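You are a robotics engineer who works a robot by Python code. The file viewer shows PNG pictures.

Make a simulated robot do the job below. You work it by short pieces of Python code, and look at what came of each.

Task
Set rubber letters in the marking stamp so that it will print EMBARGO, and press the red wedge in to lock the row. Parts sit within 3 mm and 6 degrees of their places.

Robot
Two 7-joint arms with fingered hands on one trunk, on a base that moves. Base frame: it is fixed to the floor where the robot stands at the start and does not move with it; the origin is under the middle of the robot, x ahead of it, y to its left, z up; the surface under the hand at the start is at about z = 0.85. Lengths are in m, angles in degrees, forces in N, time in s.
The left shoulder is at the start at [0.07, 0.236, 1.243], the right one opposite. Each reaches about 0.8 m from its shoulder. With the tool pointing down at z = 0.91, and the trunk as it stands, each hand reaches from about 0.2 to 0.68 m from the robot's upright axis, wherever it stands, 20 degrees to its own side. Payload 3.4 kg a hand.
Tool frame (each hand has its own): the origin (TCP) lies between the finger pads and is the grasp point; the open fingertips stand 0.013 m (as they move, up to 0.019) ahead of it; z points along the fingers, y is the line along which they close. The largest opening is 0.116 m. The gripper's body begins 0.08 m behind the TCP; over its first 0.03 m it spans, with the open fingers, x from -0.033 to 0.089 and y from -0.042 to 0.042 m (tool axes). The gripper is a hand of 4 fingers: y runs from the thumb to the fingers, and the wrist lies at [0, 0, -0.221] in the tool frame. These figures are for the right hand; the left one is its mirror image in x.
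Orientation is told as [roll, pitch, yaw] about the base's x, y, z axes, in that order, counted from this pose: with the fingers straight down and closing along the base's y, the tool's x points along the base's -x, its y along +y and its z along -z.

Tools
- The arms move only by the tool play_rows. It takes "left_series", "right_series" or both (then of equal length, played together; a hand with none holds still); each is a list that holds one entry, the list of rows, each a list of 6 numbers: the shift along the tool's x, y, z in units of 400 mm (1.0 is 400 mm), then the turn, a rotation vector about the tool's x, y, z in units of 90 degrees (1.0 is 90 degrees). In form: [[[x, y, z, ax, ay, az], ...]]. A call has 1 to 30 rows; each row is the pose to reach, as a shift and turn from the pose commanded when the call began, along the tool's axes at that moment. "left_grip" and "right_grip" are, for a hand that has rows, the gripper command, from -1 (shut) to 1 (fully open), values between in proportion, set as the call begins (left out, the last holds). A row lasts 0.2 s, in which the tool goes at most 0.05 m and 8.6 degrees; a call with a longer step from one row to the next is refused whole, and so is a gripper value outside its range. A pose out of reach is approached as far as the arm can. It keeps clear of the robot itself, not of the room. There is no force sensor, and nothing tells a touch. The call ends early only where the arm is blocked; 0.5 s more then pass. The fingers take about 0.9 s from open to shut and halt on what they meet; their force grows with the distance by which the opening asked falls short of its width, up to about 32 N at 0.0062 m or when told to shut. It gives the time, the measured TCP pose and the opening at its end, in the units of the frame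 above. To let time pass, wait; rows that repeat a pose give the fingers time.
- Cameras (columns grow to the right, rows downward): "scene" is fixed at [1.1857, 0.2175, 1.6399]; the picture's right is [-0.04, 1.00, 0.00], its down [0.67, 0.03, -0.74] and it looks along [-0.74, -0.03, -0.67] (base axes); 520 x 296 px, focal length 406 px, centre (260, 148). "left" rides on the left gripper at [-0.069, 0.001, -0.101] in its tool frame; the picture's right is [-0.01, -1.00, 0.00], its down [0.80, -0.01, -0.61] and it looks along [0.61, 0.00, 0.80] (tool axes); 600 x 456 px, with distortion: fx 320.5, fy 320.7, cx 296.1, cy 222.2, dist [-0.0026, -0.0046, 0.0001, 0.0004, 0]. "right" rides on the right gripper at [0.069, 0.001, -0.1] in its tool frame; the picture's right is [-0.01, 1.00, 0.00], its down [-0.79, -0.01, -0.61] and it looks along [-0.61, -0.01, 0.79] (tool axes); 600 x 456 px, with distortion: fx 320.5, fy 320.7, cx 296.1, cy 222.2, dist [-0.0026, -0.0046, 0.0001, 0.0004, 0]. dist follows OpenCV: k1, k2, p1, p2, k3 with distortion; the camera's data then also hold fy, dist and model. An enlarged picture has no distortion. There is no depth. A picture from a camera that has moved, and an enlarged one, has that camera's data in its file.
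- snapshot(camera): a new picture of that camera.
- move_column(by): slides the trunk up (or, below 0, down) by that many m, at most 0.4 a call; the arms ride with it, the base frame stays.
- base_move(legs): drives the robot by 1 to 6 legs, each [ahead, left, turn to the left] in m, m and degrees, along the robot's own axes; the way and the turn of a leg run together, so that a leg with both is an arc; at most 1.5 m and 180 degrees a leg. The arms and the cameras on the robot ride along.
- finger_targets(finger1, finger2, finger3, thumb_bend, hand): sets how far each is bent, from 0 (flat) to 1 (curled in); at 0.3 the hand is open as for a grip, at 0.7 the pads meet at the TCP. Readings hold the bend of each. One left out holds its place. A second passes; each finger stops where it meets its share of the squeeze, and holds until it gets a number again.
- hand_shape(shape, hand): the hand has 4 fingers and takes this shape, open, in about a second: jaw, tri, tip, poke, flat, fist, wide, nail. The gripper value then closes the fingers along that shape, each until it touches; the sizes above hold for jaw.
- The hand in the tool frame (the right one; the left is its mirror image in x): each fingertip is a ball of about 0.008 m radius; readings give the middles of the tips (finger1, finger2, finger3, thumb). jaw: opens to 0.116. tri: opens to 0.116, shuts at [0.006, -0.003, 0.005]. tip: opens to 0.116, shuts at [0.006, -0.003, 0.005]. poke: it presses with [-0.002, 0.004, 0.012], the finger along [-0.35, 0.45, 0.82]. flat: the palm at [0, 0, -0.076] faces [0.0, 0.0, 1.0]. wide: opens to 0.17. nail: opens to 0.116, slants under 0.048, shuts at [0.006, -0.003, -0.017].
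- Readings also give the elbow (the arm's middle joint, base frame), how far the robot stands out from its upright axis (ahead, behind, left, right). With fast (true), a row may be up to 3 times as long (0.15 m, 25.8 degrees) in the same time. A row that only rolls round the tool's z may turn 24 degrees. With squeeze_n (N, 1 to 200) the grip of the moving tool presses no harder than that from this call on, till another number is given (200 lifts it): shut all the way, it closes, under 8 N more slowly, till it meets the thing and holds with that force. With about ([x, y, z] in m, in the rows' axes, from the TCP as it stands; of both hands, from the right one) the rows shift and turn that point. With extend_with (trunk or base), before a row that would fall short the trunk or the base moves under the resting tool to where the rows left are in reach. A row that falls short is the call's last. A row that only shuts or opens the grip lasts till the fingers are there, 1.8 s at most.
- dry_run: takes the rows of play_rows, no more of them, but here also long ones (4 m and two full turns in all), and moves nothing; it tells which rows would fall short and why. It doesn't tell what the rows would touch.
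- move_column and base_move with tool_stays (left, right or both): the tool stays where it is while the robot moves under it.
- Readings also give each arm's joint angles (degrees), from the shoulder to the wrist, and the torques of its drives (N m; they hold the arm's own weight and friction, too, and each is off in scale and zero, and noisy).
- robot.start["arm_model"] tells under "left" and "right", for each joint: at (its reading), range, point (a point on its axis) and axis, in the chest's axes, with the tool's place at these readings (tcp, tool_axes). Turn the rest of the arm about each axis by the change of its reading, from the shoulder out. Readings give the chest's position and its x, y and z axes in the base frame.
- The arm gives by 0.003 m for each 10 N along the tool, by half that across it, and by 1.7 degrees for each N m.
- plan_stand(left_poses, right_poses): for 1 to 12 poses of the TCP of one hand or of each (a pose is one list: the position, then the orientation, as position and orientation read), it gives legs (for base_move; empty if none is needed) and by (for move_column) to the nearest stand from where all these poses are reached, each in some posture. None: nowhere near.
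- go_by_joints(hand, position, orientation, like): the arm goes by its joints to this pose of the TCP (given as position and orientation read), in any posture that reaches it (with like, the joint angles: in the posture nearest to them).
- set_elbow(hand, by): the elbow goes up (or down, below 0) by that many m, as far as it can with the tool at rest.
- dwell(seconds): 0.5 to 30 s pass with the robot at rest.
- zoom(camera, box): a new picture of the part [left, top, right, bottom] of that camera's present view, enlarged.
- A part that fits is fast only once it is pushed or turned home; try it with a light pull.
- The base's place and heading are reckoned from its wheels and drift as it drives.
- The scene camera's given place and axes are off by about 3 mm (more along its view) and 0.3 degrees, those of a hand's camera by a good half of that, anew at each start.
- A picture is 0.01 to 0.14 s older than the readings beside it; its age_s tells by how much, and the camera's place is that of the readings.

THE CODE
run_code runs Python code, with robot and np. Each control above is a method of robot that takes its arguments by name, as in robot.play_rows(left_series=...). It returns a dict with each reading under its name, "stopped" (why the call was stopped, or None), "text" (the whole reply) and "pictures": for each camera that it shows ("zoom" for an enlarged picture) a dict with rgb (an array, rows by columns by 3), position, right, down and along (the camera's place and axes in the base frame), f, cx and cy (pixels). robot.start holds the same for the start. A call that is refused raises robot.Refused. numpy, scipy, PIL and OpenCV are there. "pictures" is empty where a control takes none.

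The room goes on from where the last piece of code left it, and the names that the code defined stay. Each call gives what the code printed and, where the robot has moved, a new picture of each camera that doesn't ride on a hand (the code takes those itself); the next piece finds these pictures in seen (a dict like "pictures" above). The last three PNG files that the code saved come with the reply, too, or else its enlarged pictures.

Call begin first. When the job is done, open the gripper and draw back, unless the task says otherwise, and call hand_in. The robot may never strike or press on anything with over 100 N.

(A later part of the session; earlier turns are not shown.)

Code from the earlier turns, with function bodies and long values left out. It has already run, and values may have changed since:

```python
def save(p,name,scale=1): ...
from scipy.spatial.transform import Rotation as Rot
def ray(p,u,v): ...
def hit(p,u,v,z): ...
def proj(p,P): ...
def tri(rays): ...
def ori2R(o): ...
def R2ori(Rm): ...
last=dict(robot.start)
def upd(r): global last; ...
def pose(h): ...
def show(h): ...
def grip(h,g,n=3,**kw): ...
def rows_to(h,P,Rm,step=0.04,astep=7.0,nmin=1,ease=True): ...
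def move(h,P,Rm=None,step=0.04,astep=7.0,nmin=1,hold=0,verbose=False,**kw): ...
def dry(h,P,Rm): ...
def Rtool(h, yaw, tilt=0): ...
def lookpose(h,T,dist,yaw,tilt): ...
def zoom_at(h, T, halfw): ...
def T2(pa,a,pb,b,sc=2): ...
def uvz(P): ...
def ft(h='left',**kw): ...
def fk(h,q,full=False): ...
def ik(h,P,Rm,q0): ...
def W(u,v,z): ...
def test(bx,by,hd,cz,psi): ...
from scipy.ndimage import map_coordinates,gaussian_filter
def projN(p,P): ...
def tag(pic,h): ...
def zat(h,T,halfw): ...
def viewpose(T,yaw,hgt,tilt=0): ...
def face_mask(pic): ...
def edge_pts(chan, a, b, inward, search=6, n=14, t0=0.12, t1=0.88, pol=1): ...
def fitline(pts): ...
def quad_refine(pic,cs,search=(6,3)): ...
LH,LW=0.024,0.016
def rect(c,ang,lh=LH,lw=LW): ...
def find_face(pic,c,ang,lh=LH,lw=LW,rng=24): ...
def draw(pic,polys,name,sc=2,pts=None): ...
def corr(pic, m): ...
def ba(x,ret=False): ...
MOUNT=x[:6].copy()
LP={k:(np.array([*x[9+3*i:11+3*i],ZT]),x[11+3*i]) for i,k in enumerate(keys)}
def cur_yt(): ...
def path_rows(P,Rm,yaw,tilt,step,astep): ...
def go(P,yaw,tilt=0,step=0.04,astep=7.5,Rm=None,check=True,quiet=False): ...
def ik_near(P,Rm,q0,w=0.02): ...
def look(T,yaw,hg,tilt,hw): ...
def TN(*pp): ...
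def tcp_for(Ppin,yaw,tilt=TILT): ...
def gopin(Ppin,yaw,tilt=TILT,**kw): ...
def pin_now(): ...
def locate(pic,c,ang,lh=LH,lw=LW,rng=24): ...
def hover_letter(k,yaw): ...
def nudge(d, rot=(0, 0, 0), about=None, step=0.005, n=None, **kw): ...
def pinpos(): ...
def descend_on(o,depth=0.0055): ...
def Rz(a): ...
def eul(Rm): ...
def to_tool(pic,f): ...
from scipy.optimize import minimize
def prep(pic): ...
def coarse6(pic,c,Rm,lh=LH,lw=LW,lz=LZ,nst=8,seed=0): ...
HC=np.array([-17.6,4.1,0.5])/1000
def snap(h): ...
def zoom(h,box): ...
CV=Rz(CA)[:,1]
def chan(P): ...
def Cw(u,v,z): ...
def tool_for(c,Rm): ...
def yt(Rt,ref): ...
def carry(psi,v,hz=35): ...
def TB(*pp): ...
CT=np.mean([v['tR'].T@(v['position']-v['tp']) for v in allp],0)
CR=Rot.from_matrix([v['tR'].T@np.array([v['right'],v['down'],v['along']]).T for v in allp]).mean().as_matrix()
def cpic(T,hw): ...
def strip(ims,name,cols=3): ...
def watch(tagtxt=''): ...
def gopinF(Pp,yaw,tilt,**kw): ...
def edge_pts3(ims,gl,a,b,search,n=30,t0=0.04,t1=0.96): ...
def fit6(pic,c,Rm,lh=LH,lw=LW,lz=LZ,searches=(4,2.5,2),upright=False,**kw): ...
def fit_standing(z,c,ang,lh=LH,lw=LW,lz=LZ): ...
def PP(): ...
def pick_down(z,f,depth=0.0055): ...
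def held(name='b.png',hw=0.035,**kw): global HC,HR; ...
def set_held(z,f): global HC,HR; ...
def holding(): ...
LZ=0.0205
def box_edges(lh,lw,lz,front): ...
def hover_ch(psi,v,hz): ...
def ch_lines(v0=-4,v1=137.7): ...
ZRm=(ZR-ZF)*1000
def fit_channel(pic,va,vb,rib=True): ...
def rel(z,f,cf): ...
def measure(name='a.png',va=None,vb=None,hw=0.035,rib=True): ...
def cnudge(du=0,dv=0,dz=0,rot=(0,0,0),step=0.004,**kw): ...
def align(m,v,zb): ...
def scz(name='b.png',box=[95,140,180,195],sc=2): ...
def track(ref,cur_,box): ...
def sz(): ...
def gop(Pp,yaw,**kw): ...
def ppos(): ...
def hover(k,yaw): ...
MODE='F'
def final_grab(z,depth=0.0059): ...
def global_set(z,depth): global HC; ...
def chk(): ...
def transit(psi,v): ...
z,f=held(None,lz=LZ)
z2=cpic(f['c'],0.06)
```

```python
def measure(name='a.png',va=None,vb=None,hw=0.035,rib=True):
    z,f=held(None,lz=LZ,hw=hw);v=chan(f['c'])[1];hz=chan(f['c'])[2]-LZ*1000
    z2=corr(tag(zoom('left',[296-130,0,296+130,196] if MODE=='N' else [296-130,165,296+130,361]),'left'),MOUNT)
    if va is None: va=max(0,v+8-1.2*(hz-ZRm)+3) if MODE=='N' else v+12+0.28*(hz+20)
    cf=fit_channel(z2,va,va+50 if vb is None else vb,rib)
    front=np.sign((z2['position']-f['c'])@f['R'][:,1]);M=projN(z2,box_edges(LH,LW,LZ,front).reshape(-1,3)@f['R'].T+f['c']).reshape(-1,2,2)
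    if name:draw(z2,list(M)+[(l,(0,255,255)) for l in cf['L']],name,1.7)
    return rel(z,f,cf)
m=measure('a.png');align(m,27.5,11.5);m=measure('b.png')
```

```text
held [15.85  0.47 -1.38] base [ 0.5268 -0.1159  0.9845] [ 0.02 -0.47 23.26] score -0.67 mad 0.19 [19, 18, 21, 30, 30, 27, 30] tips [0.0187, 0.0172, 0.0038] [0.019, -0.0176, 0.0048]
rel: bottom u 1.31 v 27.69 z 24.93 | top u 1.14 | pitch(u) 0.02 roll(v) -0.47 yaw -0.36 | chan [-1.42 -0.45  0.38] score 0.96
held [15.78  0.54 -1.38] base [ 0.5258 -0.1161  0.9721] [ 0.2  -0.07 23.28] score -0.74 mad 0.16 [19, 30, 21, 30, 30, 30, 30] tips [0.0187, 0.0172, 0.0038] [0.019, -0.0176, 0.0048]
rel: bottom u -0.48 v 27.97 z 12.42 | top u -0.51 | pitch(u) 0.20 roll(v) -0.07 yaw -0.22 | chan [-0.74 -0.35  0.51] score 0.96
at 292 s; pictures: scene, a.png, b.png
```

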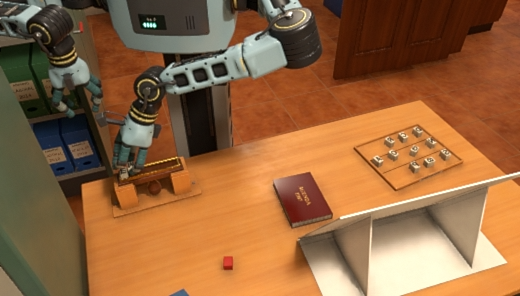

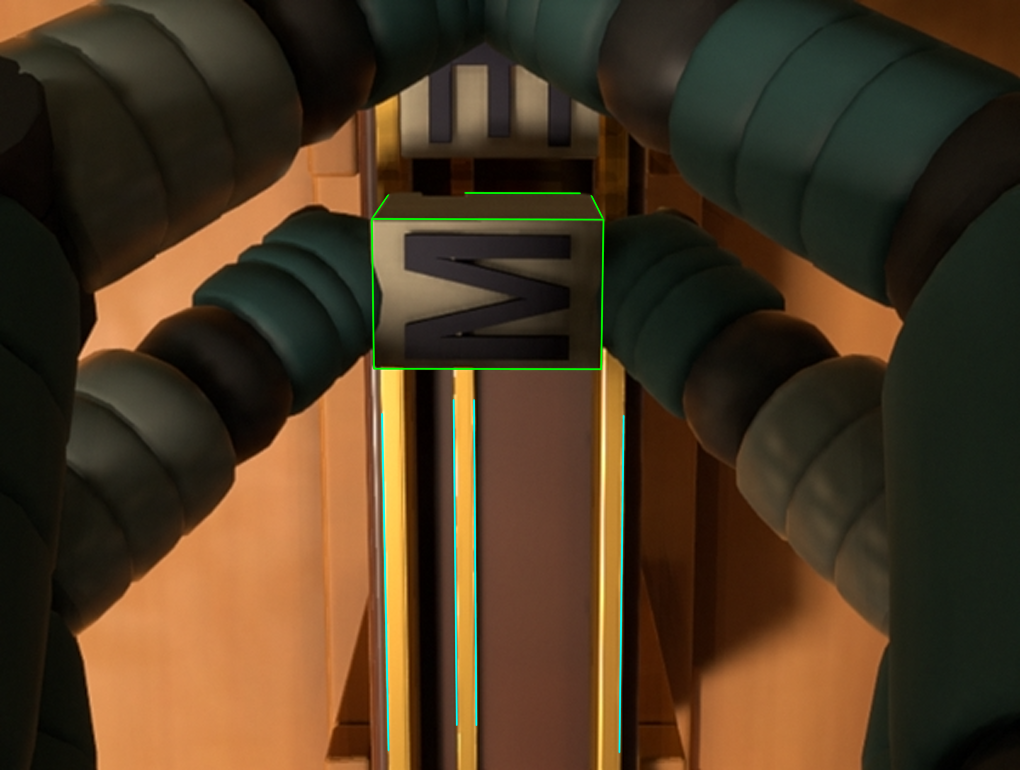

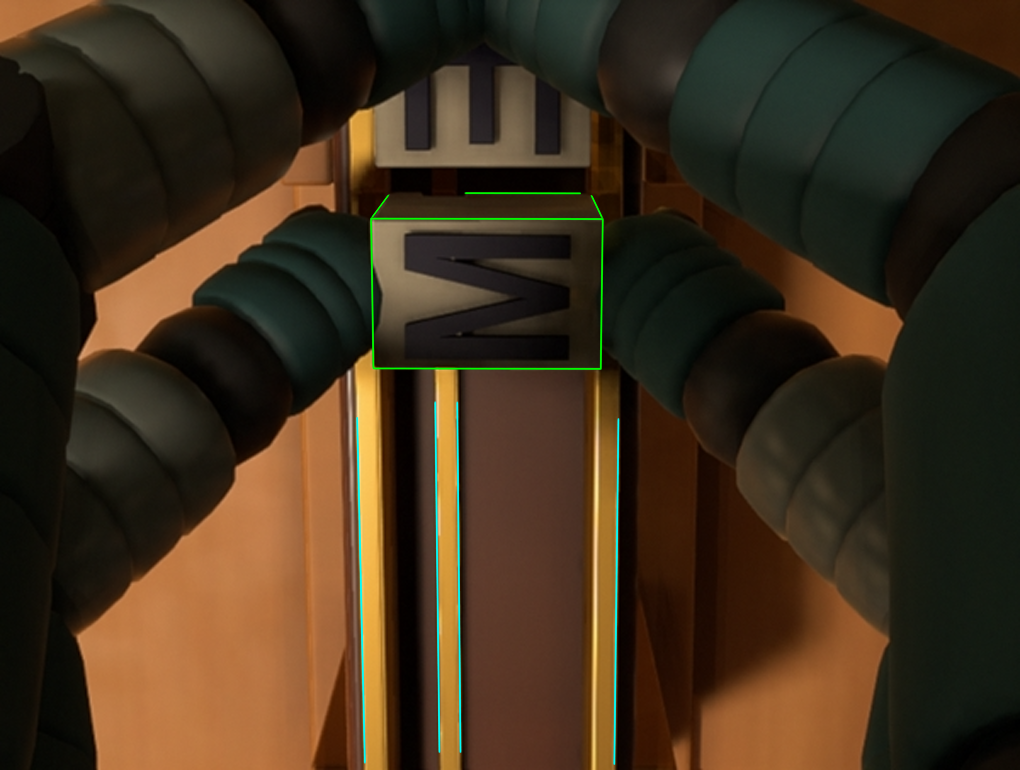

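```python
cnudge(0.35,0,0);cnudge(0,0,2.2-m['b'][2],step=0.002);m=measure('a.png');scz();
```

```text
held [16.3   0.53 -0.84] base [ 0.5275 -0.1158  0.9623] [-4.75  1.68 23.7 ] score -0.70 mad 0.37 [17, 29, 22, 23, 29, 30, 30] tips [0.0187, 0.0172, 0.0038] [0.019, -0.0176, 0.0048]
rel: bottom u -0.12 v 25.89 z 2.26 | top u 0.47 | pitch(u) -4.75 roll(v) 1.68 yaw 0.23 | chan [ 0.01 -0.32  0.94] score 0.96
at 301 s; pictures: scene, a.png, b.png
```

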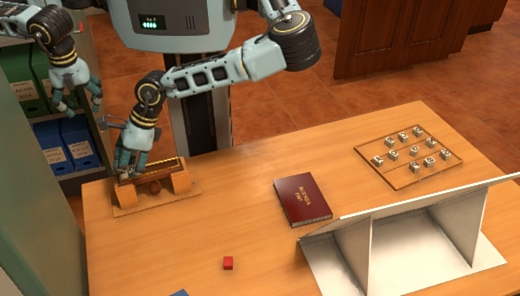

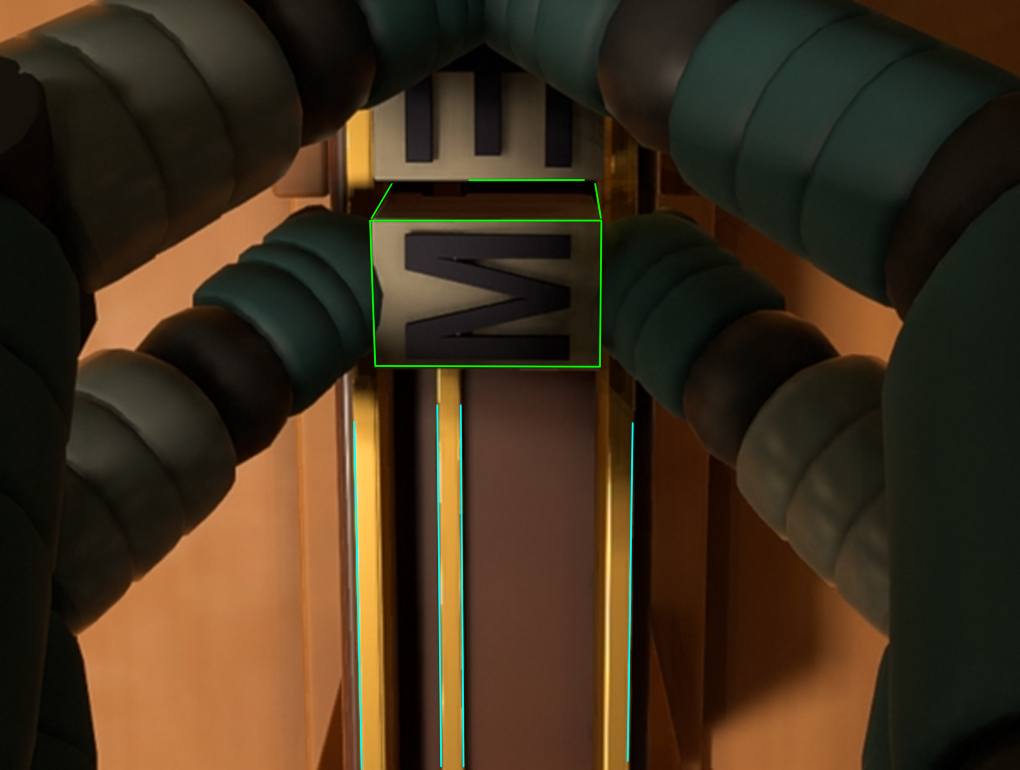

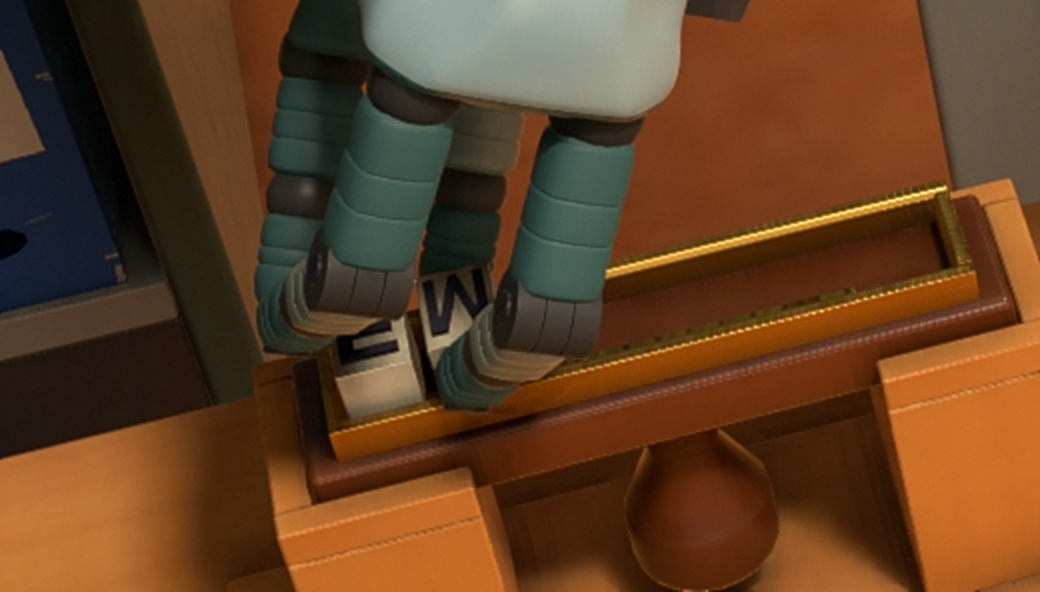

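```python
HC=np.array([15.78,0.54,-1.38])/1000;zc=cpic(ppos(),0.035);HR=zc['tR'].T@Rz(23.3)
FB=[296-60,200-45,296+60,200+45] 
cnudge(0,-3.2,-0.7,step=0.0015);a_=zoom('left',FB)
save(a_,'a.png',1.5);scz();
```

```text
at 306 s; pictures: scene, a.png, b.png
```

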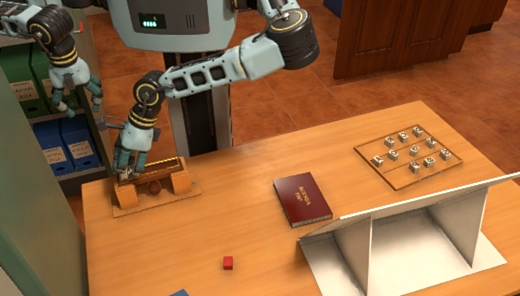

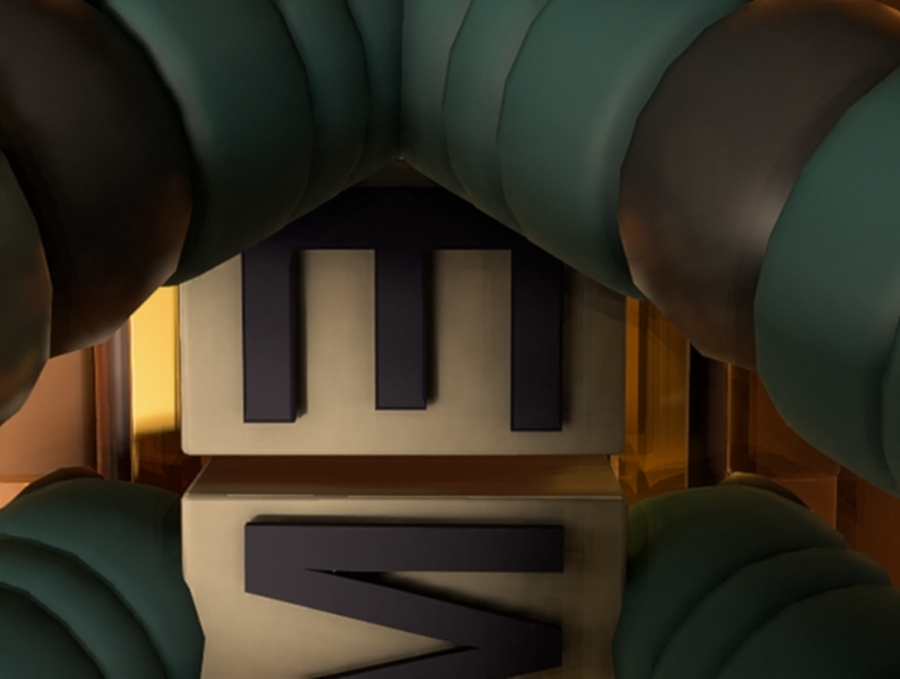

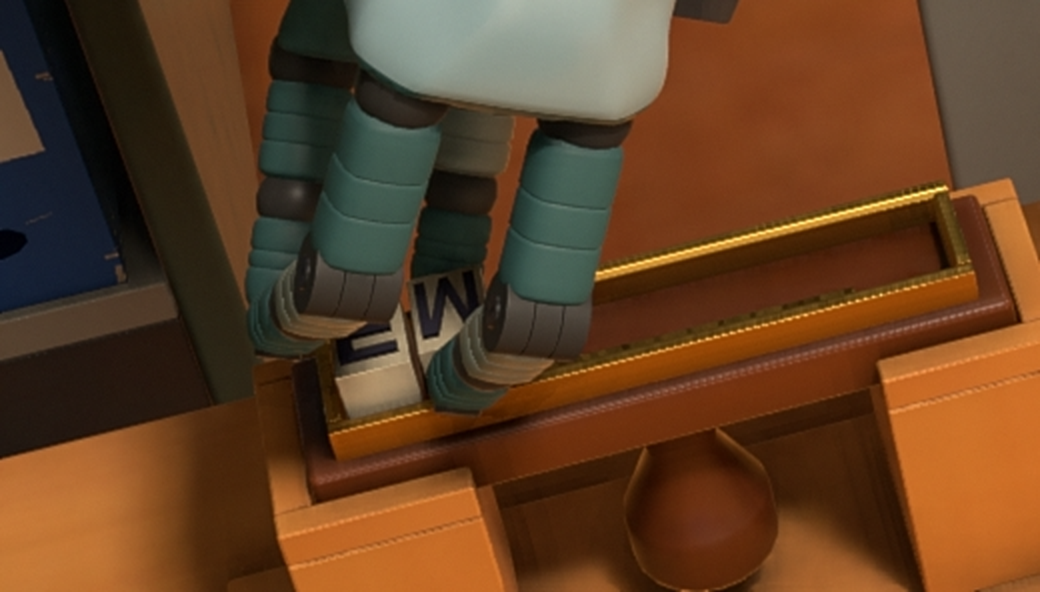

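```python
cnudge(0,-2.0,0.3,step=0.001);a_=zoom('left',FB)
save(a_,'a.png',1.5);scz();
```

```text
at 311 s; pictures: scene, a.png, b.png
```

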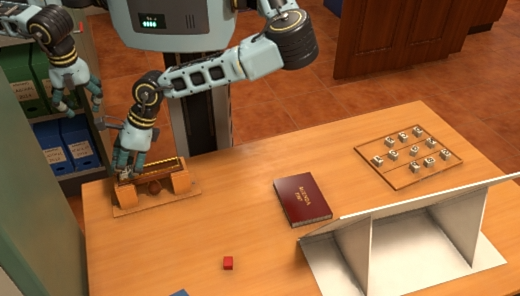

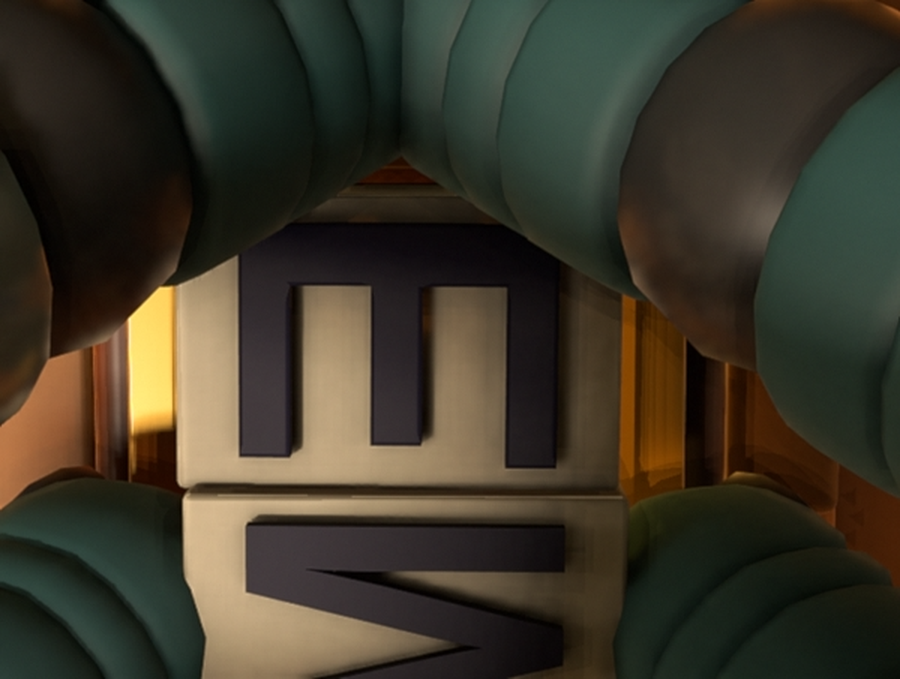

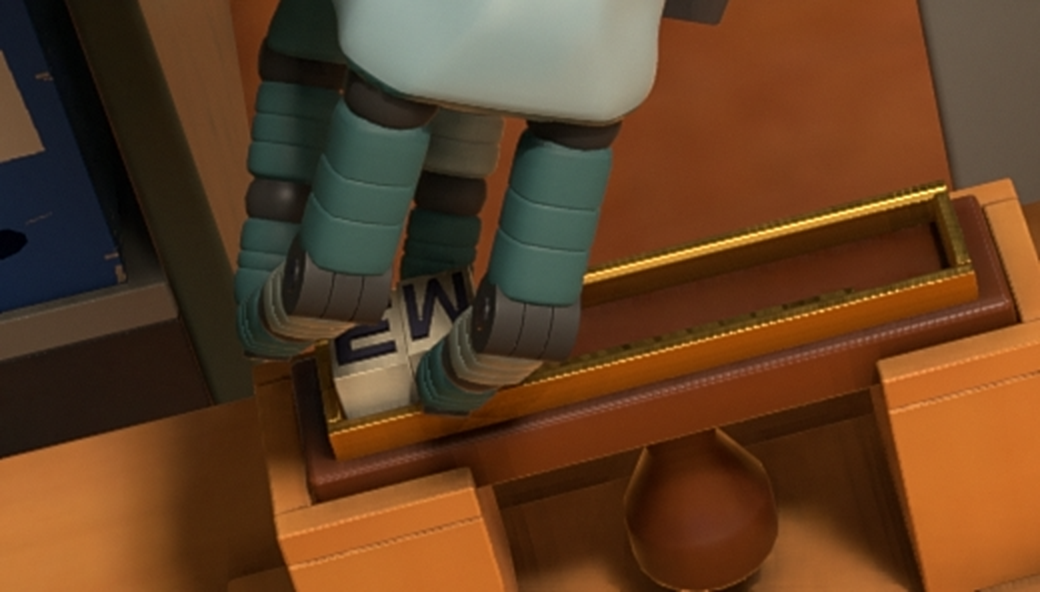

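```python
def release():
    r=grip('left',-0.42,n=3)
    nudge([0,0,0.05],step=0.01);upd(robot.dwell(seconds=0.5))
release()
z=cpic(Cw(0,20,18),0.04);save(z,'a.png',2);scz();
```

```text
at 316 s; pictures: scene, a.png, b.png
```

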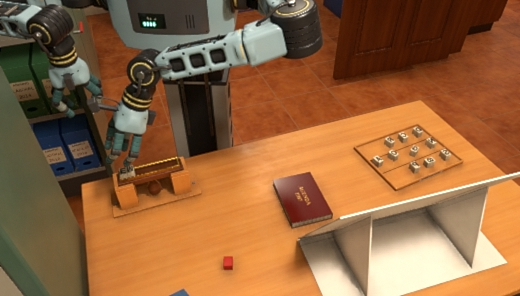

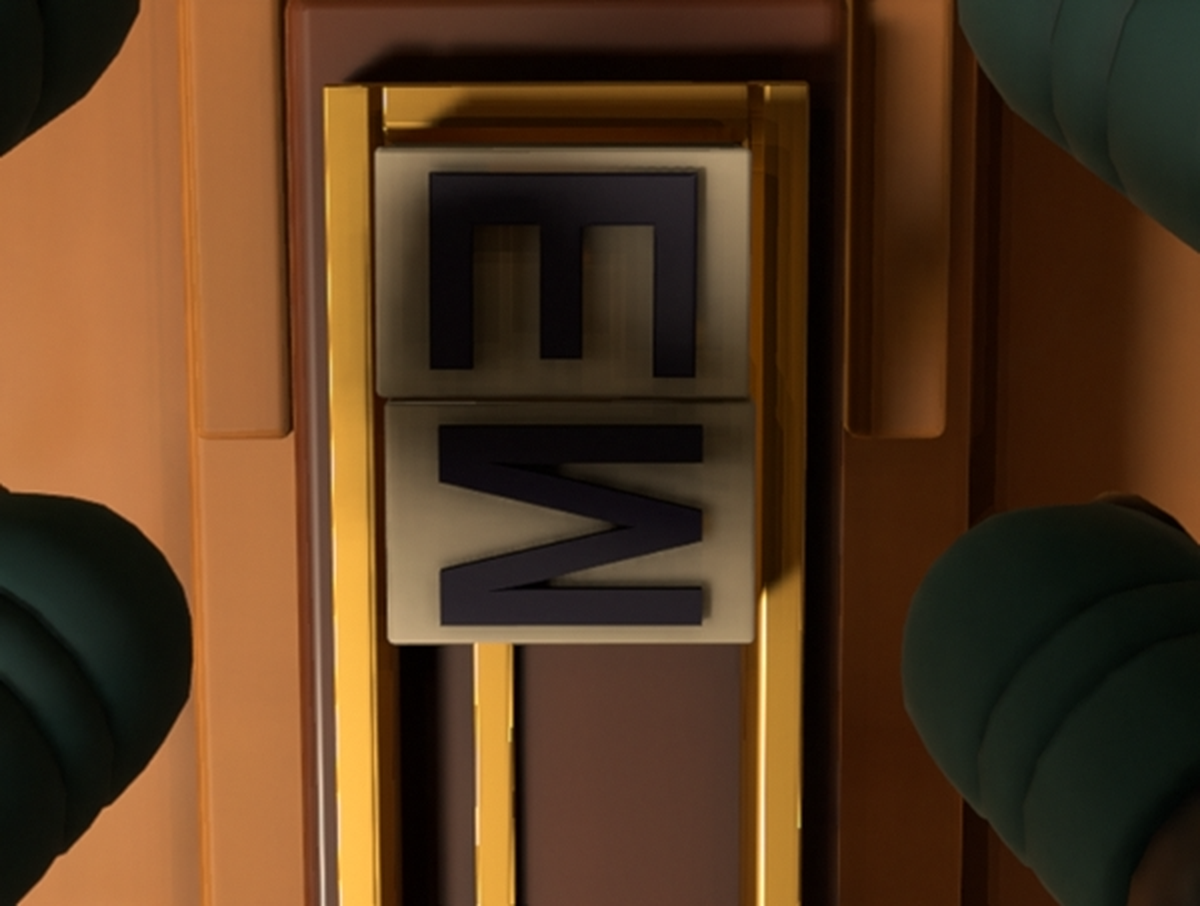

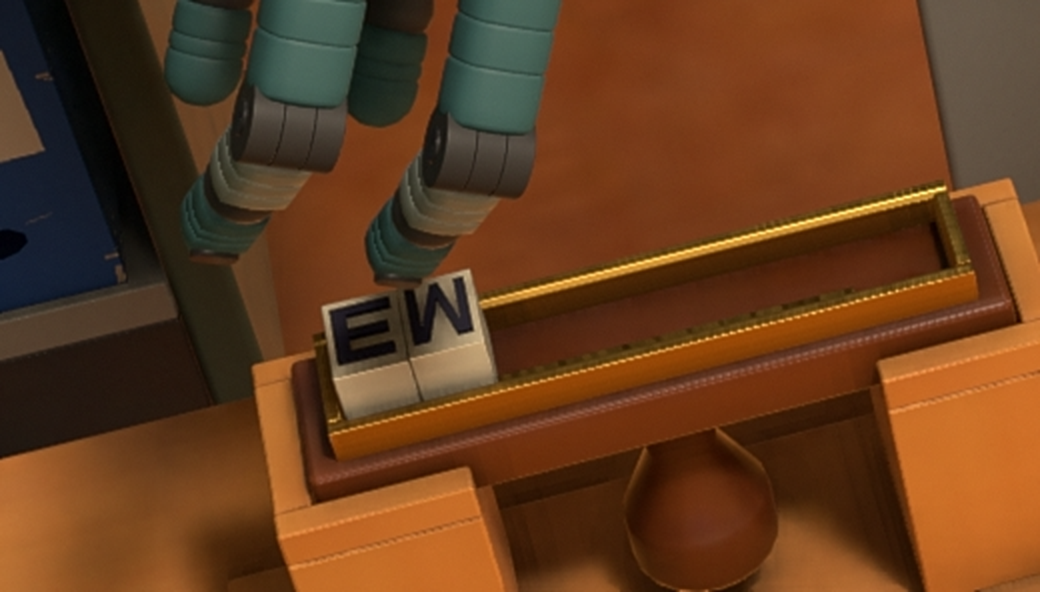

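```python
def to_tray(k,yaw,mode):
    global MODE
    y0,t0=cur_yt();t1=-28 if mode=='N' else 28
    p=pose('left')[0];go([p[0],p[1],max(p[2],1.02)],y0,t0)
    go([0.50,0.15,1.0],y0+(yaw-y0)*0.3,t0+(t1-t0)*0.3);go([0.42,0.38,0.97],y0+(yaw-y0)*0.7,t0+(t1-t0)*0.7)
    MODE=mode
    return hover(k,yaw)
z,f=to_tray('B',24.8,'F')
pick_down(z,f);set_held(z,f)
z,f=held('b.png',lz=LZ);print('offset in base',(z['tR']@(HC-PP())*1000).round(1))
```

```text
DRY: left hand would fall short: row 2, 3, 4, 5, 6 (row 2: joint 4 at its end (1 is at the shoulder); short by 0.035 m and 5.0 degrees; another posture of the arm reaches the last pose; with extend_with the robot looks for a place from which the rows are in reach)
left fingertips at the last pose, as now bent (base frame): [[0.441, 0.402, 0.974], [0.408, 0.405, 0.956], [0.405, 0.355, 0.957], [0.438, 0.353, 0.973]]
Traceback (most recent call last):
  File "code64", line 9, in <module>
    z,f=to_tray('B',24.8,'F')
        ~~~~~~~^^^^^^^^^^^^^^
  File "code64", line 6, in to_tray
    go([0.50,0.15,1.0],y0+(yaw-y0)*0.3,t0+(t1-t0)*0.3);go([0.42,0.38,0.97],y0+(yaw-y0)*0.7,t0+(t1-t0)*0.7)
                                                       ~~^^^^^^^^^^^^^^^^^^^^^^^^^^^^^^^^^^^^^^^^^^^^^^^^^
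  File "code18", line 25, in go
    if not t.startswith('every'): print('DRY:',t);raise RuntimeError('not in reach')
                                                  ^^^^^^^^^^^^^^^^^^^^^^^^^^^^^^^^^^
RuntimeError: not in reach
at 319 s; pictures: scene
```

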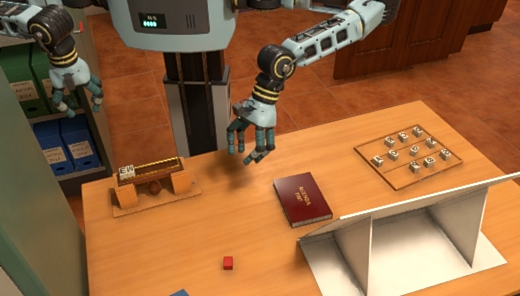

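```python
def to_tray(k,yaw,mode):
    global MODE
    y0,t0=cur_yt();p=pose('left')[0]
    if p[1]<0.1:
        go([p[0],p[1],max(p[2],1.02)],y0,t0);go([0.51,0.15,1.0],y0,t0)
    psi=-67 if mode=='F' else -247
    go([0.45,0.33,1.0],(y0+psi)/2,0 if mode!=MODE else t0)
    MODE=mode
    gop([0.40,0.46,0.96],psi if mode=='F' else (psi+yaw)/2)
    return hover(k,yaw)
z,f=to_tray('B',24.8,'F')
pick_down(z,f);set_held(z,f)
z,f=held('b.png',lz=LZ);print('offset in base',(z['tR']@(HC-PP())*1000).round(1))
```

```text
left [0.3911, 0.6472, 0.9116] [-0.3, -27.8, 25.0] w 0.0329 j [103.8, 122.5, -122.0, 87.5, 88.2, -41.9, 80.2] stop None
fit [0.3744 0.6444 0.8755] [  8.88   2.08 115.37] score -0.91 mad 0.22 [30, 30, 30, 30, 30, 30, 30]
  upright [0.3745 0.6443 0.8759] [  0.     0.   114.89] mad 0.19
shift [-4.2299  3.8627  0.4389] 0.13278309342406658
corr [ -5.3   3.2 -27.7] yaw 0.1
held [17.98  0.11  1.52] base [0.3745 0.6426 0.8748] [  9.25  -0.1  114.76] score -0.93 mad 0.22 [21, 30, 27, 30, 30, 30, 30] tips [0.0197, 0.0243, 0.0042] [0.0184, -0.0246, 0.0048]
offset in base [-0.7 -0.2  3.6]
at 331 s; pictures: scene, a.png, b.png
```

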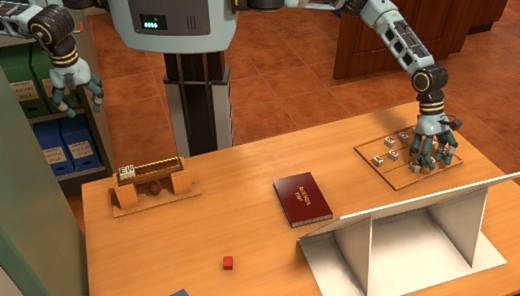

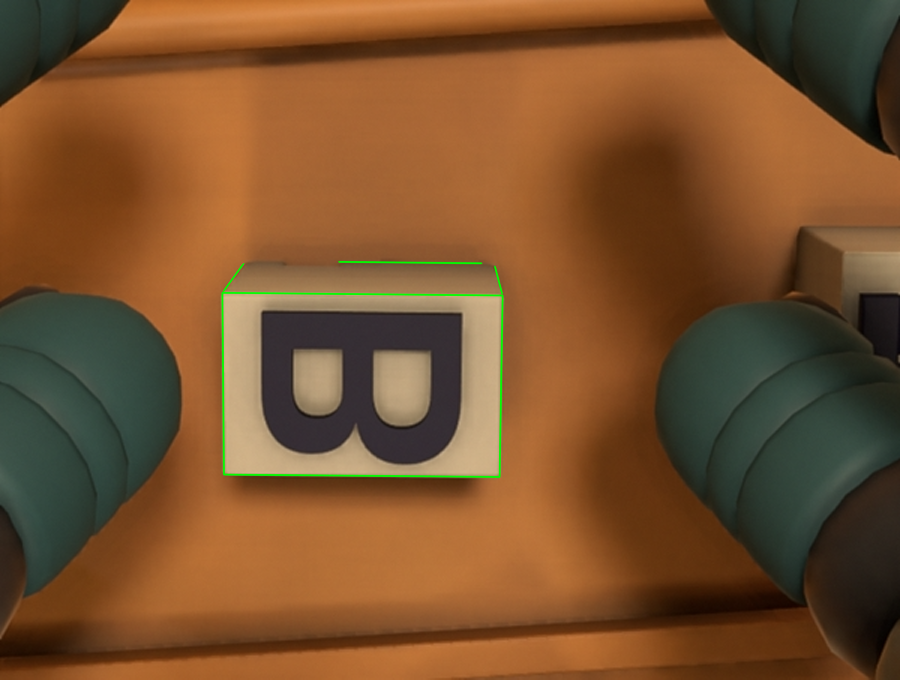

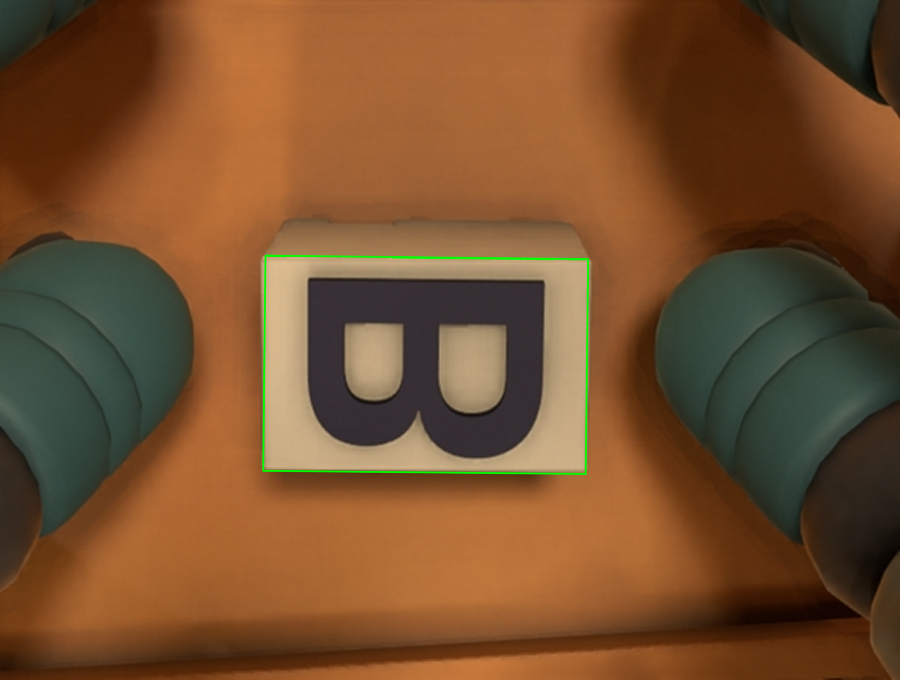

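```python
import inspect
def coarse6(pic,c,Rm,lh=LH,lw=LW,lz=LZ,nst=5,seed=0,wr=0.006,**kw):
    im,gl=prep(pic);front=np.sign((pic['position']-c)@Rm[:,1]);E=box_edges(lh,lw,lz,front)
    ts=np.linspace(.05,.95,14);rs=np.random.RandomState(seed);G={}
    for sg in (3.5,1.3):
        G[sg]=np.array([[gaussian_filter(im[...,k],sg,order=o)*sg*(~gl) for o in((0,1),(1,0))] for k in range(3)]).transpose(2,3,0,1)
    sc=np.r_[[.001]*3,[.03]*3];H_,W_=im.shape[:2];wt=np.r_[[.0008]*3,wr,wr,0.001]
    def cost(y,sg):
        x=y*sc;Rr=Rot.from_rotvec(x[3:6]).as_matrix()@Rm
        M=projN(pic,E.reshape(-1,3)@Rr.T+c+x[:3]).reshape(-1,2,2)
        d=M[:,1]-M[:,0];P=M[:,0,None]+d[:,None]*ts[None,:,None]-0.5;d/=np.linalg.norm(d,axis=1)[:,None];nr=np.c_[-d[:,1],d[:,0]]
        P=np.clip(P,0,[W_-2,H_-2]);i=P.astype(int);fr=P-i;g=G[sg];fx=fr[...,0,None,None];fy=fr[...,1,None,None]
        v=g[i[...,1],i[...,0]]*(1-fx)*(1-fy)+g[i[...,1],i[...,0]+1]*fx*(1-fy)+g[i[...,1]+1,i[...,0]]*(1-fx)*fy+g[i[...,1]+1,i[...,0]+1]*fx*fy
        m=np.linalg.norm((v*nr[:,None,None,:]).sum(-1),axis=-1)
        return -np.mean(np.tanh(m/14))+(wt*y**2).sum()
    best=None
    for k in range(nst):
        y=rs.randn(6)*np.r_[1.2,1.2,1,.4,.4,.6]*(k>0)
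        for sg in (3.5,1.3):
            r=minimize(cost,y,args=(sg,),method='Powell',options=dict(xtol=0.02,ftol=1e-3,maxfev=700));y=r.x
        if best is None or r.fun<best[0]:best=(r.fun,y)
    x=best[1]*sc
    return c+x[:3],Rot.from_rotvec(x[3:6]).as_matrix()@Rm,best[0]
def fit_standing(z,c,ang,lh=LH,lw=LW,lz=LZ):
    c_,R_,sc=coarse6(z,np.array(c),Rz(ang),lh,lw,lz,wr=0.2,nst=7)
    g=fit6(z,c_,Rz(eul(R_)[2]),lh,lw,lz,searches=(4,2),upright=True);print('upright',g['c'],eul(g['R']).round(2),'score %.2f mad %.2f'%(sc,g['mad']),g['n']);return g
def recheck(f,name='b.png'):
    global HC,HR
    z=cpic(f['c']-[0,0,0.008],0.035);f=fit_standing(z,f['c'],eul(f['R'])[2],lz=LZ);HC,HR=to_tool(z,f)
    print('offset in base',(z['tR']@(HC-PP())*1000).round(1));draw(z,list(f['M']),name,1.5);return z,f
f['R']=Rz(114.8);z,f=recheck(f)
```

```text
upright [0.3747 0.6427 0.876 ] [  0.     0.   114.86] score -0.82 mad 0.24 [30, 30, 30, 30, 30, 30, 29]
offset in base [-0.5 -0.1  4.8]
at 331 s; pictures: b.png
```

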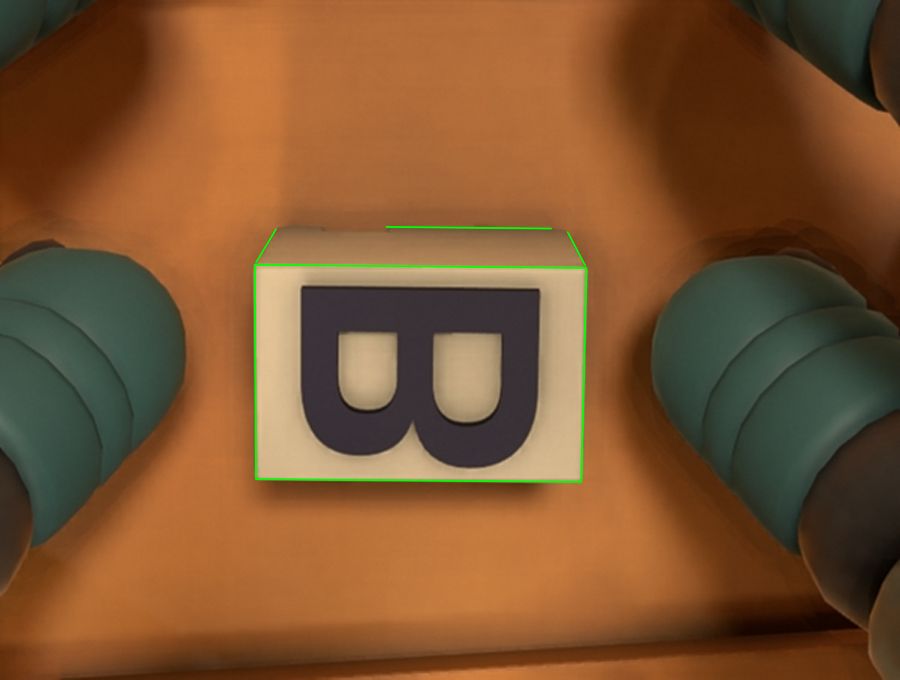

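```python
def transit(psi,v):
    y0=cur_yt()[0];p=ppos()
    gop([p[0],p[1],0.922],y0,step=0.02);chk()
    y1=y0+(psi-y0)*0.8
    gop([0.40,0.50,0.922],y1,step=0.03,astep=6);chk()
    gop([0.46,0.33,0.922],psi,step=0.03,astep=6);chk()
    gop([0.52,0.15,0.93],psi,step=0.03,astep=6);chk()
    gop([0.52,0.13,1.0],psi,step=0.03,astep=6);chk()
    hover_ch(psi,v,26)
z,f=final_grab(z,0.0056)
transit(-67,44)
m=measure('b.png');align(m,43.5,12);m=measure('c.png')
```

```text
held [16.42 -1.46 -1.01] base [0.3761 0.6412 0.9096] [ -0.07  -0.15 115.1 ] score -0.74 mad 0.25 [21, 23, 17, 30, 30, 30, 30] tips [0.018, 0.0154, 0.0039] [0.0185, -0.0187, 0.0039]
left [0.5293, -0.1135, 0.9909] [-0.3, -27.5, -67.3] w 0.0057 j [97.2, 23.6, -109.9, 113.0, 76.5, -46.5, 117.9] stop None
held [16.35 -1.23 -1.12] base [ 0.5231 -0.1002  0.9841] [ 0.41  0.14 23.16] score -0.74 mad 0.19 [16, 27, 24, 30, 30, 29, 30] tips [0.018, 0.0154, 0.0039] [0.0185, -0.0187, 0.0039]
rel: bottom u 2.76 v 43.82 z 24.39 | top u 2.81 | pitch(u) 0.41 roll(v) 0.14 yaw -0.40 | chan [-0.36 -0.4   0.47] score 0.96
held [16.49 -1.2  -0.91] base [ 0.5192 -0.101   0.9715] [ 0.4   0.34 23.34] score -0.73 mad 0.19 [20, 18, 22, 30, 30, 30, 30] tips [0.018, 0.0154, 0.0039] [0.0185, -0.0187, 0.0039]
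rel: bottom u 0.10 v 44.58 z 11.98 | top u 0.22 | pitch(u) 0.40 roll(v) 0.34 yaw -0.18 | chan [-1.58 -0.36  0.32] score 0.97
at 351 s; pictures: scene, a.png, b.png, c.png
```

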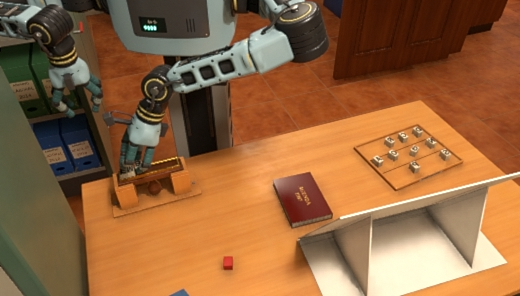

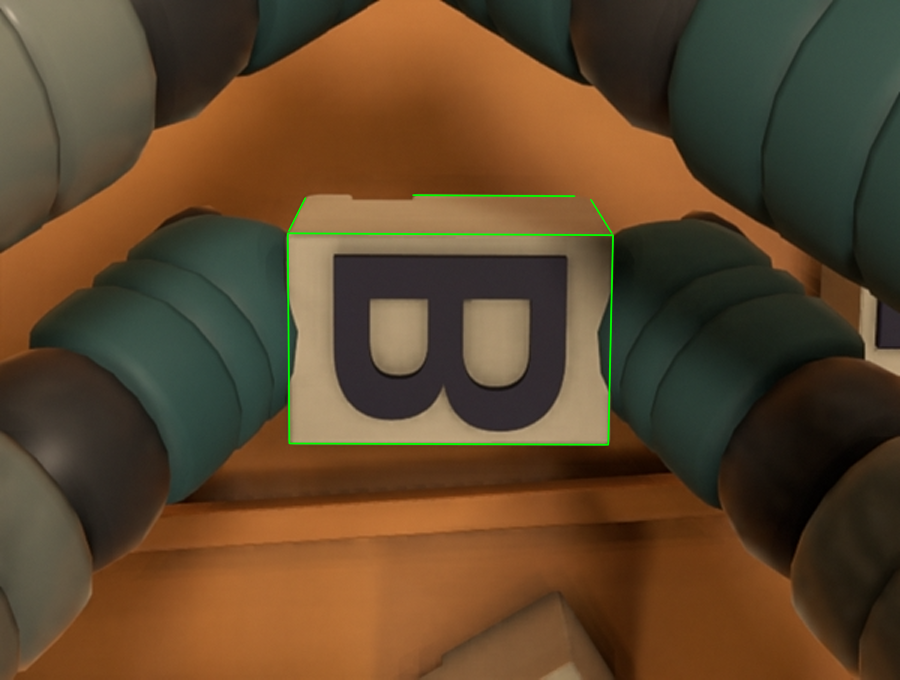

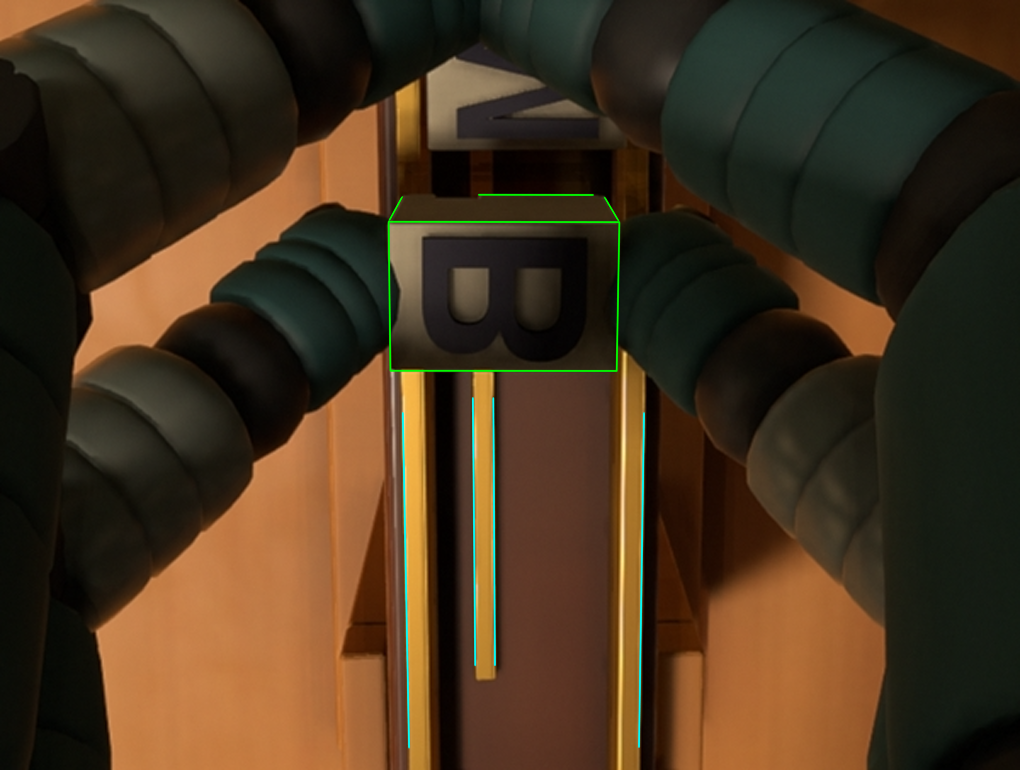

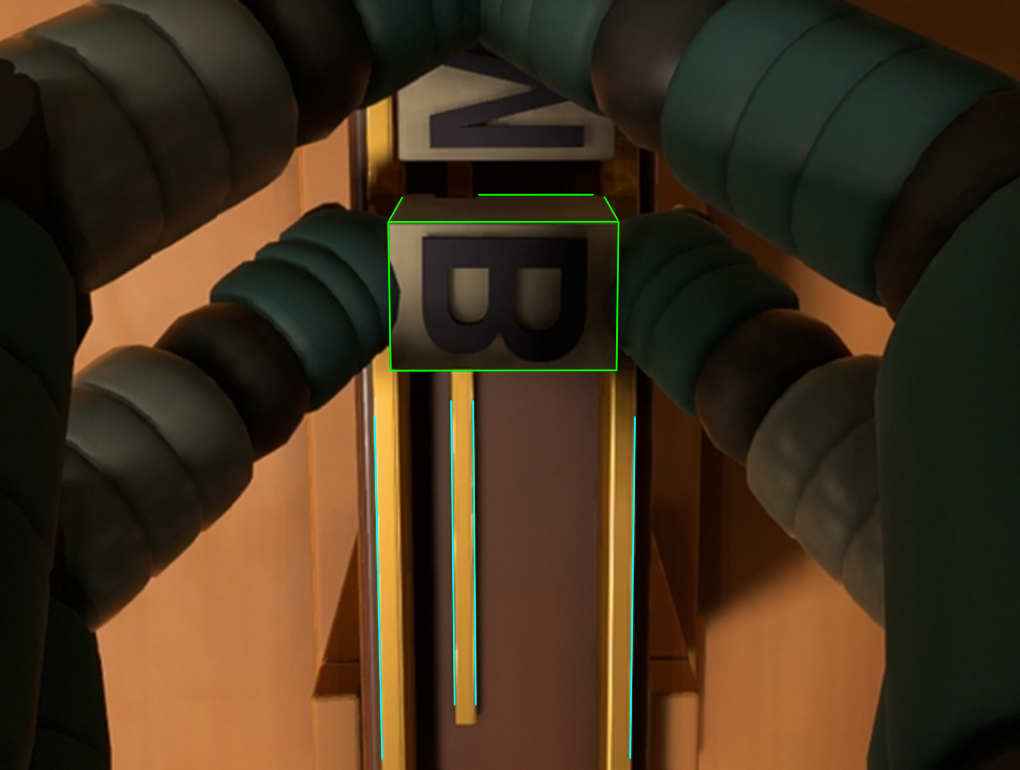

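```python
def gapF(zb,name=None):
    z=corr(tag(zoom('left',[296-60,215-45,296+60,215+45]),'left'),MOUNT);z['tR']=np.array([z['right'],z['down'],z['along']]).T@CR.T;z['tp']=z['position']-z['tR']@CT
    c=z['tp']+z['tR']@HC;Rm=z['tR']@HR
    fr=c-CV*0.008;uv=projN(z,fr)[0]
    B_=z['rgb'][...,2].astype(float);cols=np.r_[np.arange(-125,-105),np.arange(105,125)]+int(uv[0]);cols=np.arange(-110,110)+int(uv[0])
    prof=gaussian_filter(np.median(B_[:,cols],axis=1),0.7);g=np.gradient(prof);y=int(uv[1])
    i1=y-7+np.argmax(g[y-7:y+8]);i0=i1-90+np.argmin((g/(prof+15))[i1-90:i1])
    pa=hit(z,uv[0],i1+.5,c[2]);pb=hit(z,uv[0],i0+.5,c[2]-zb/1000)
    gap=(pa-pb)@CV*1000;print('gap %.2f'%gap,'rows',i0,i1,y)
    if name:draw(z,[[(100,i0+.5),(200,i0+.5)],[(100,i1+.5),(200,i1+.5)]],name,1.5)
    return gap
cnudge(-m['b'][0]*0.7,-1.5,0);cnudge(0,0,2.2-m['b'][2],step=0.002)
g=gapF(2.2,'a.png');scz();
```

```text
gap 3.40 rows 213 258 258
at 354 s; pictures: scene, a.png, b.png
```

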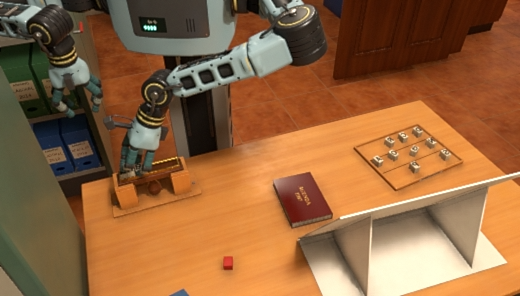

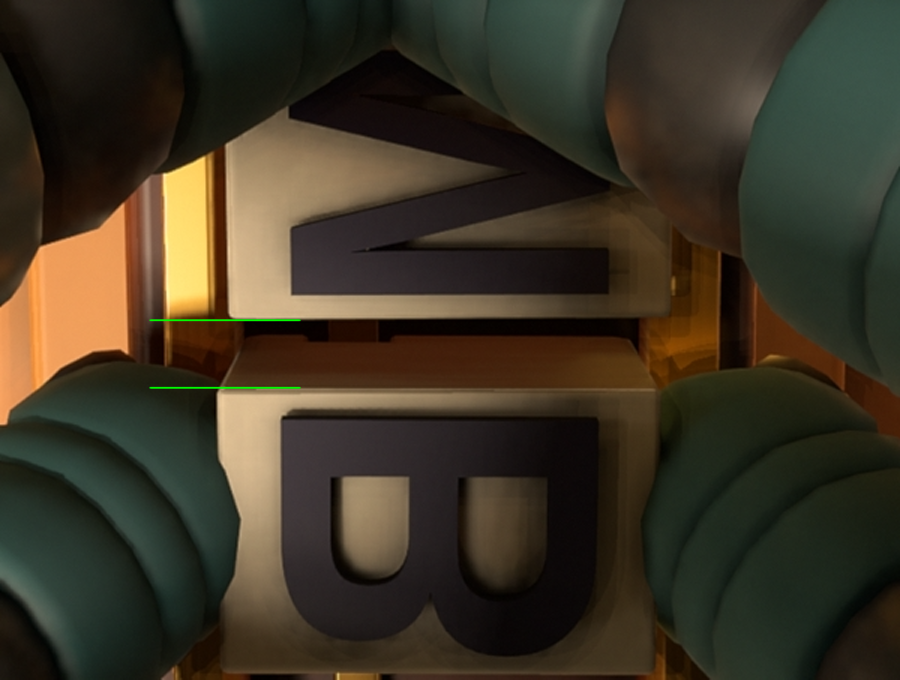

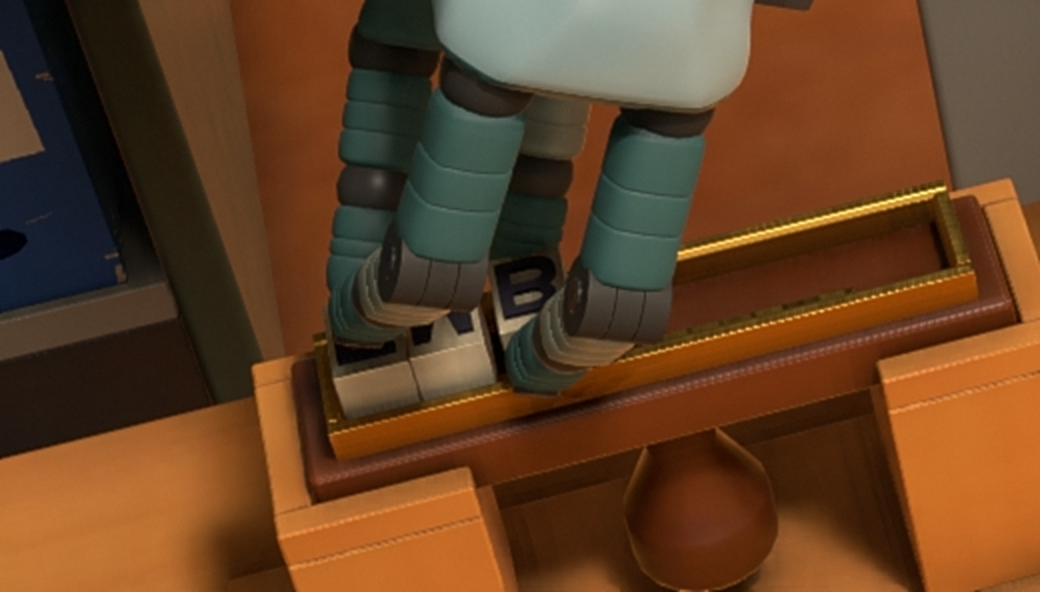

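```python
def close_gapF(g,zb=2.0):
    for k in range(4):
        if g<0.25:break
        cnudge(0,-(g if g>0.6 else g+0.15),0,step=0.0015);g=gapF(zb,'a.png')
    return g
cnudge(-0.3,0,-0.3);g=close_gapF(g);scz();
```

```text
gap 0.25 rows 252 259 258
at 357 s; pictures: scene, a.png, b.png
```

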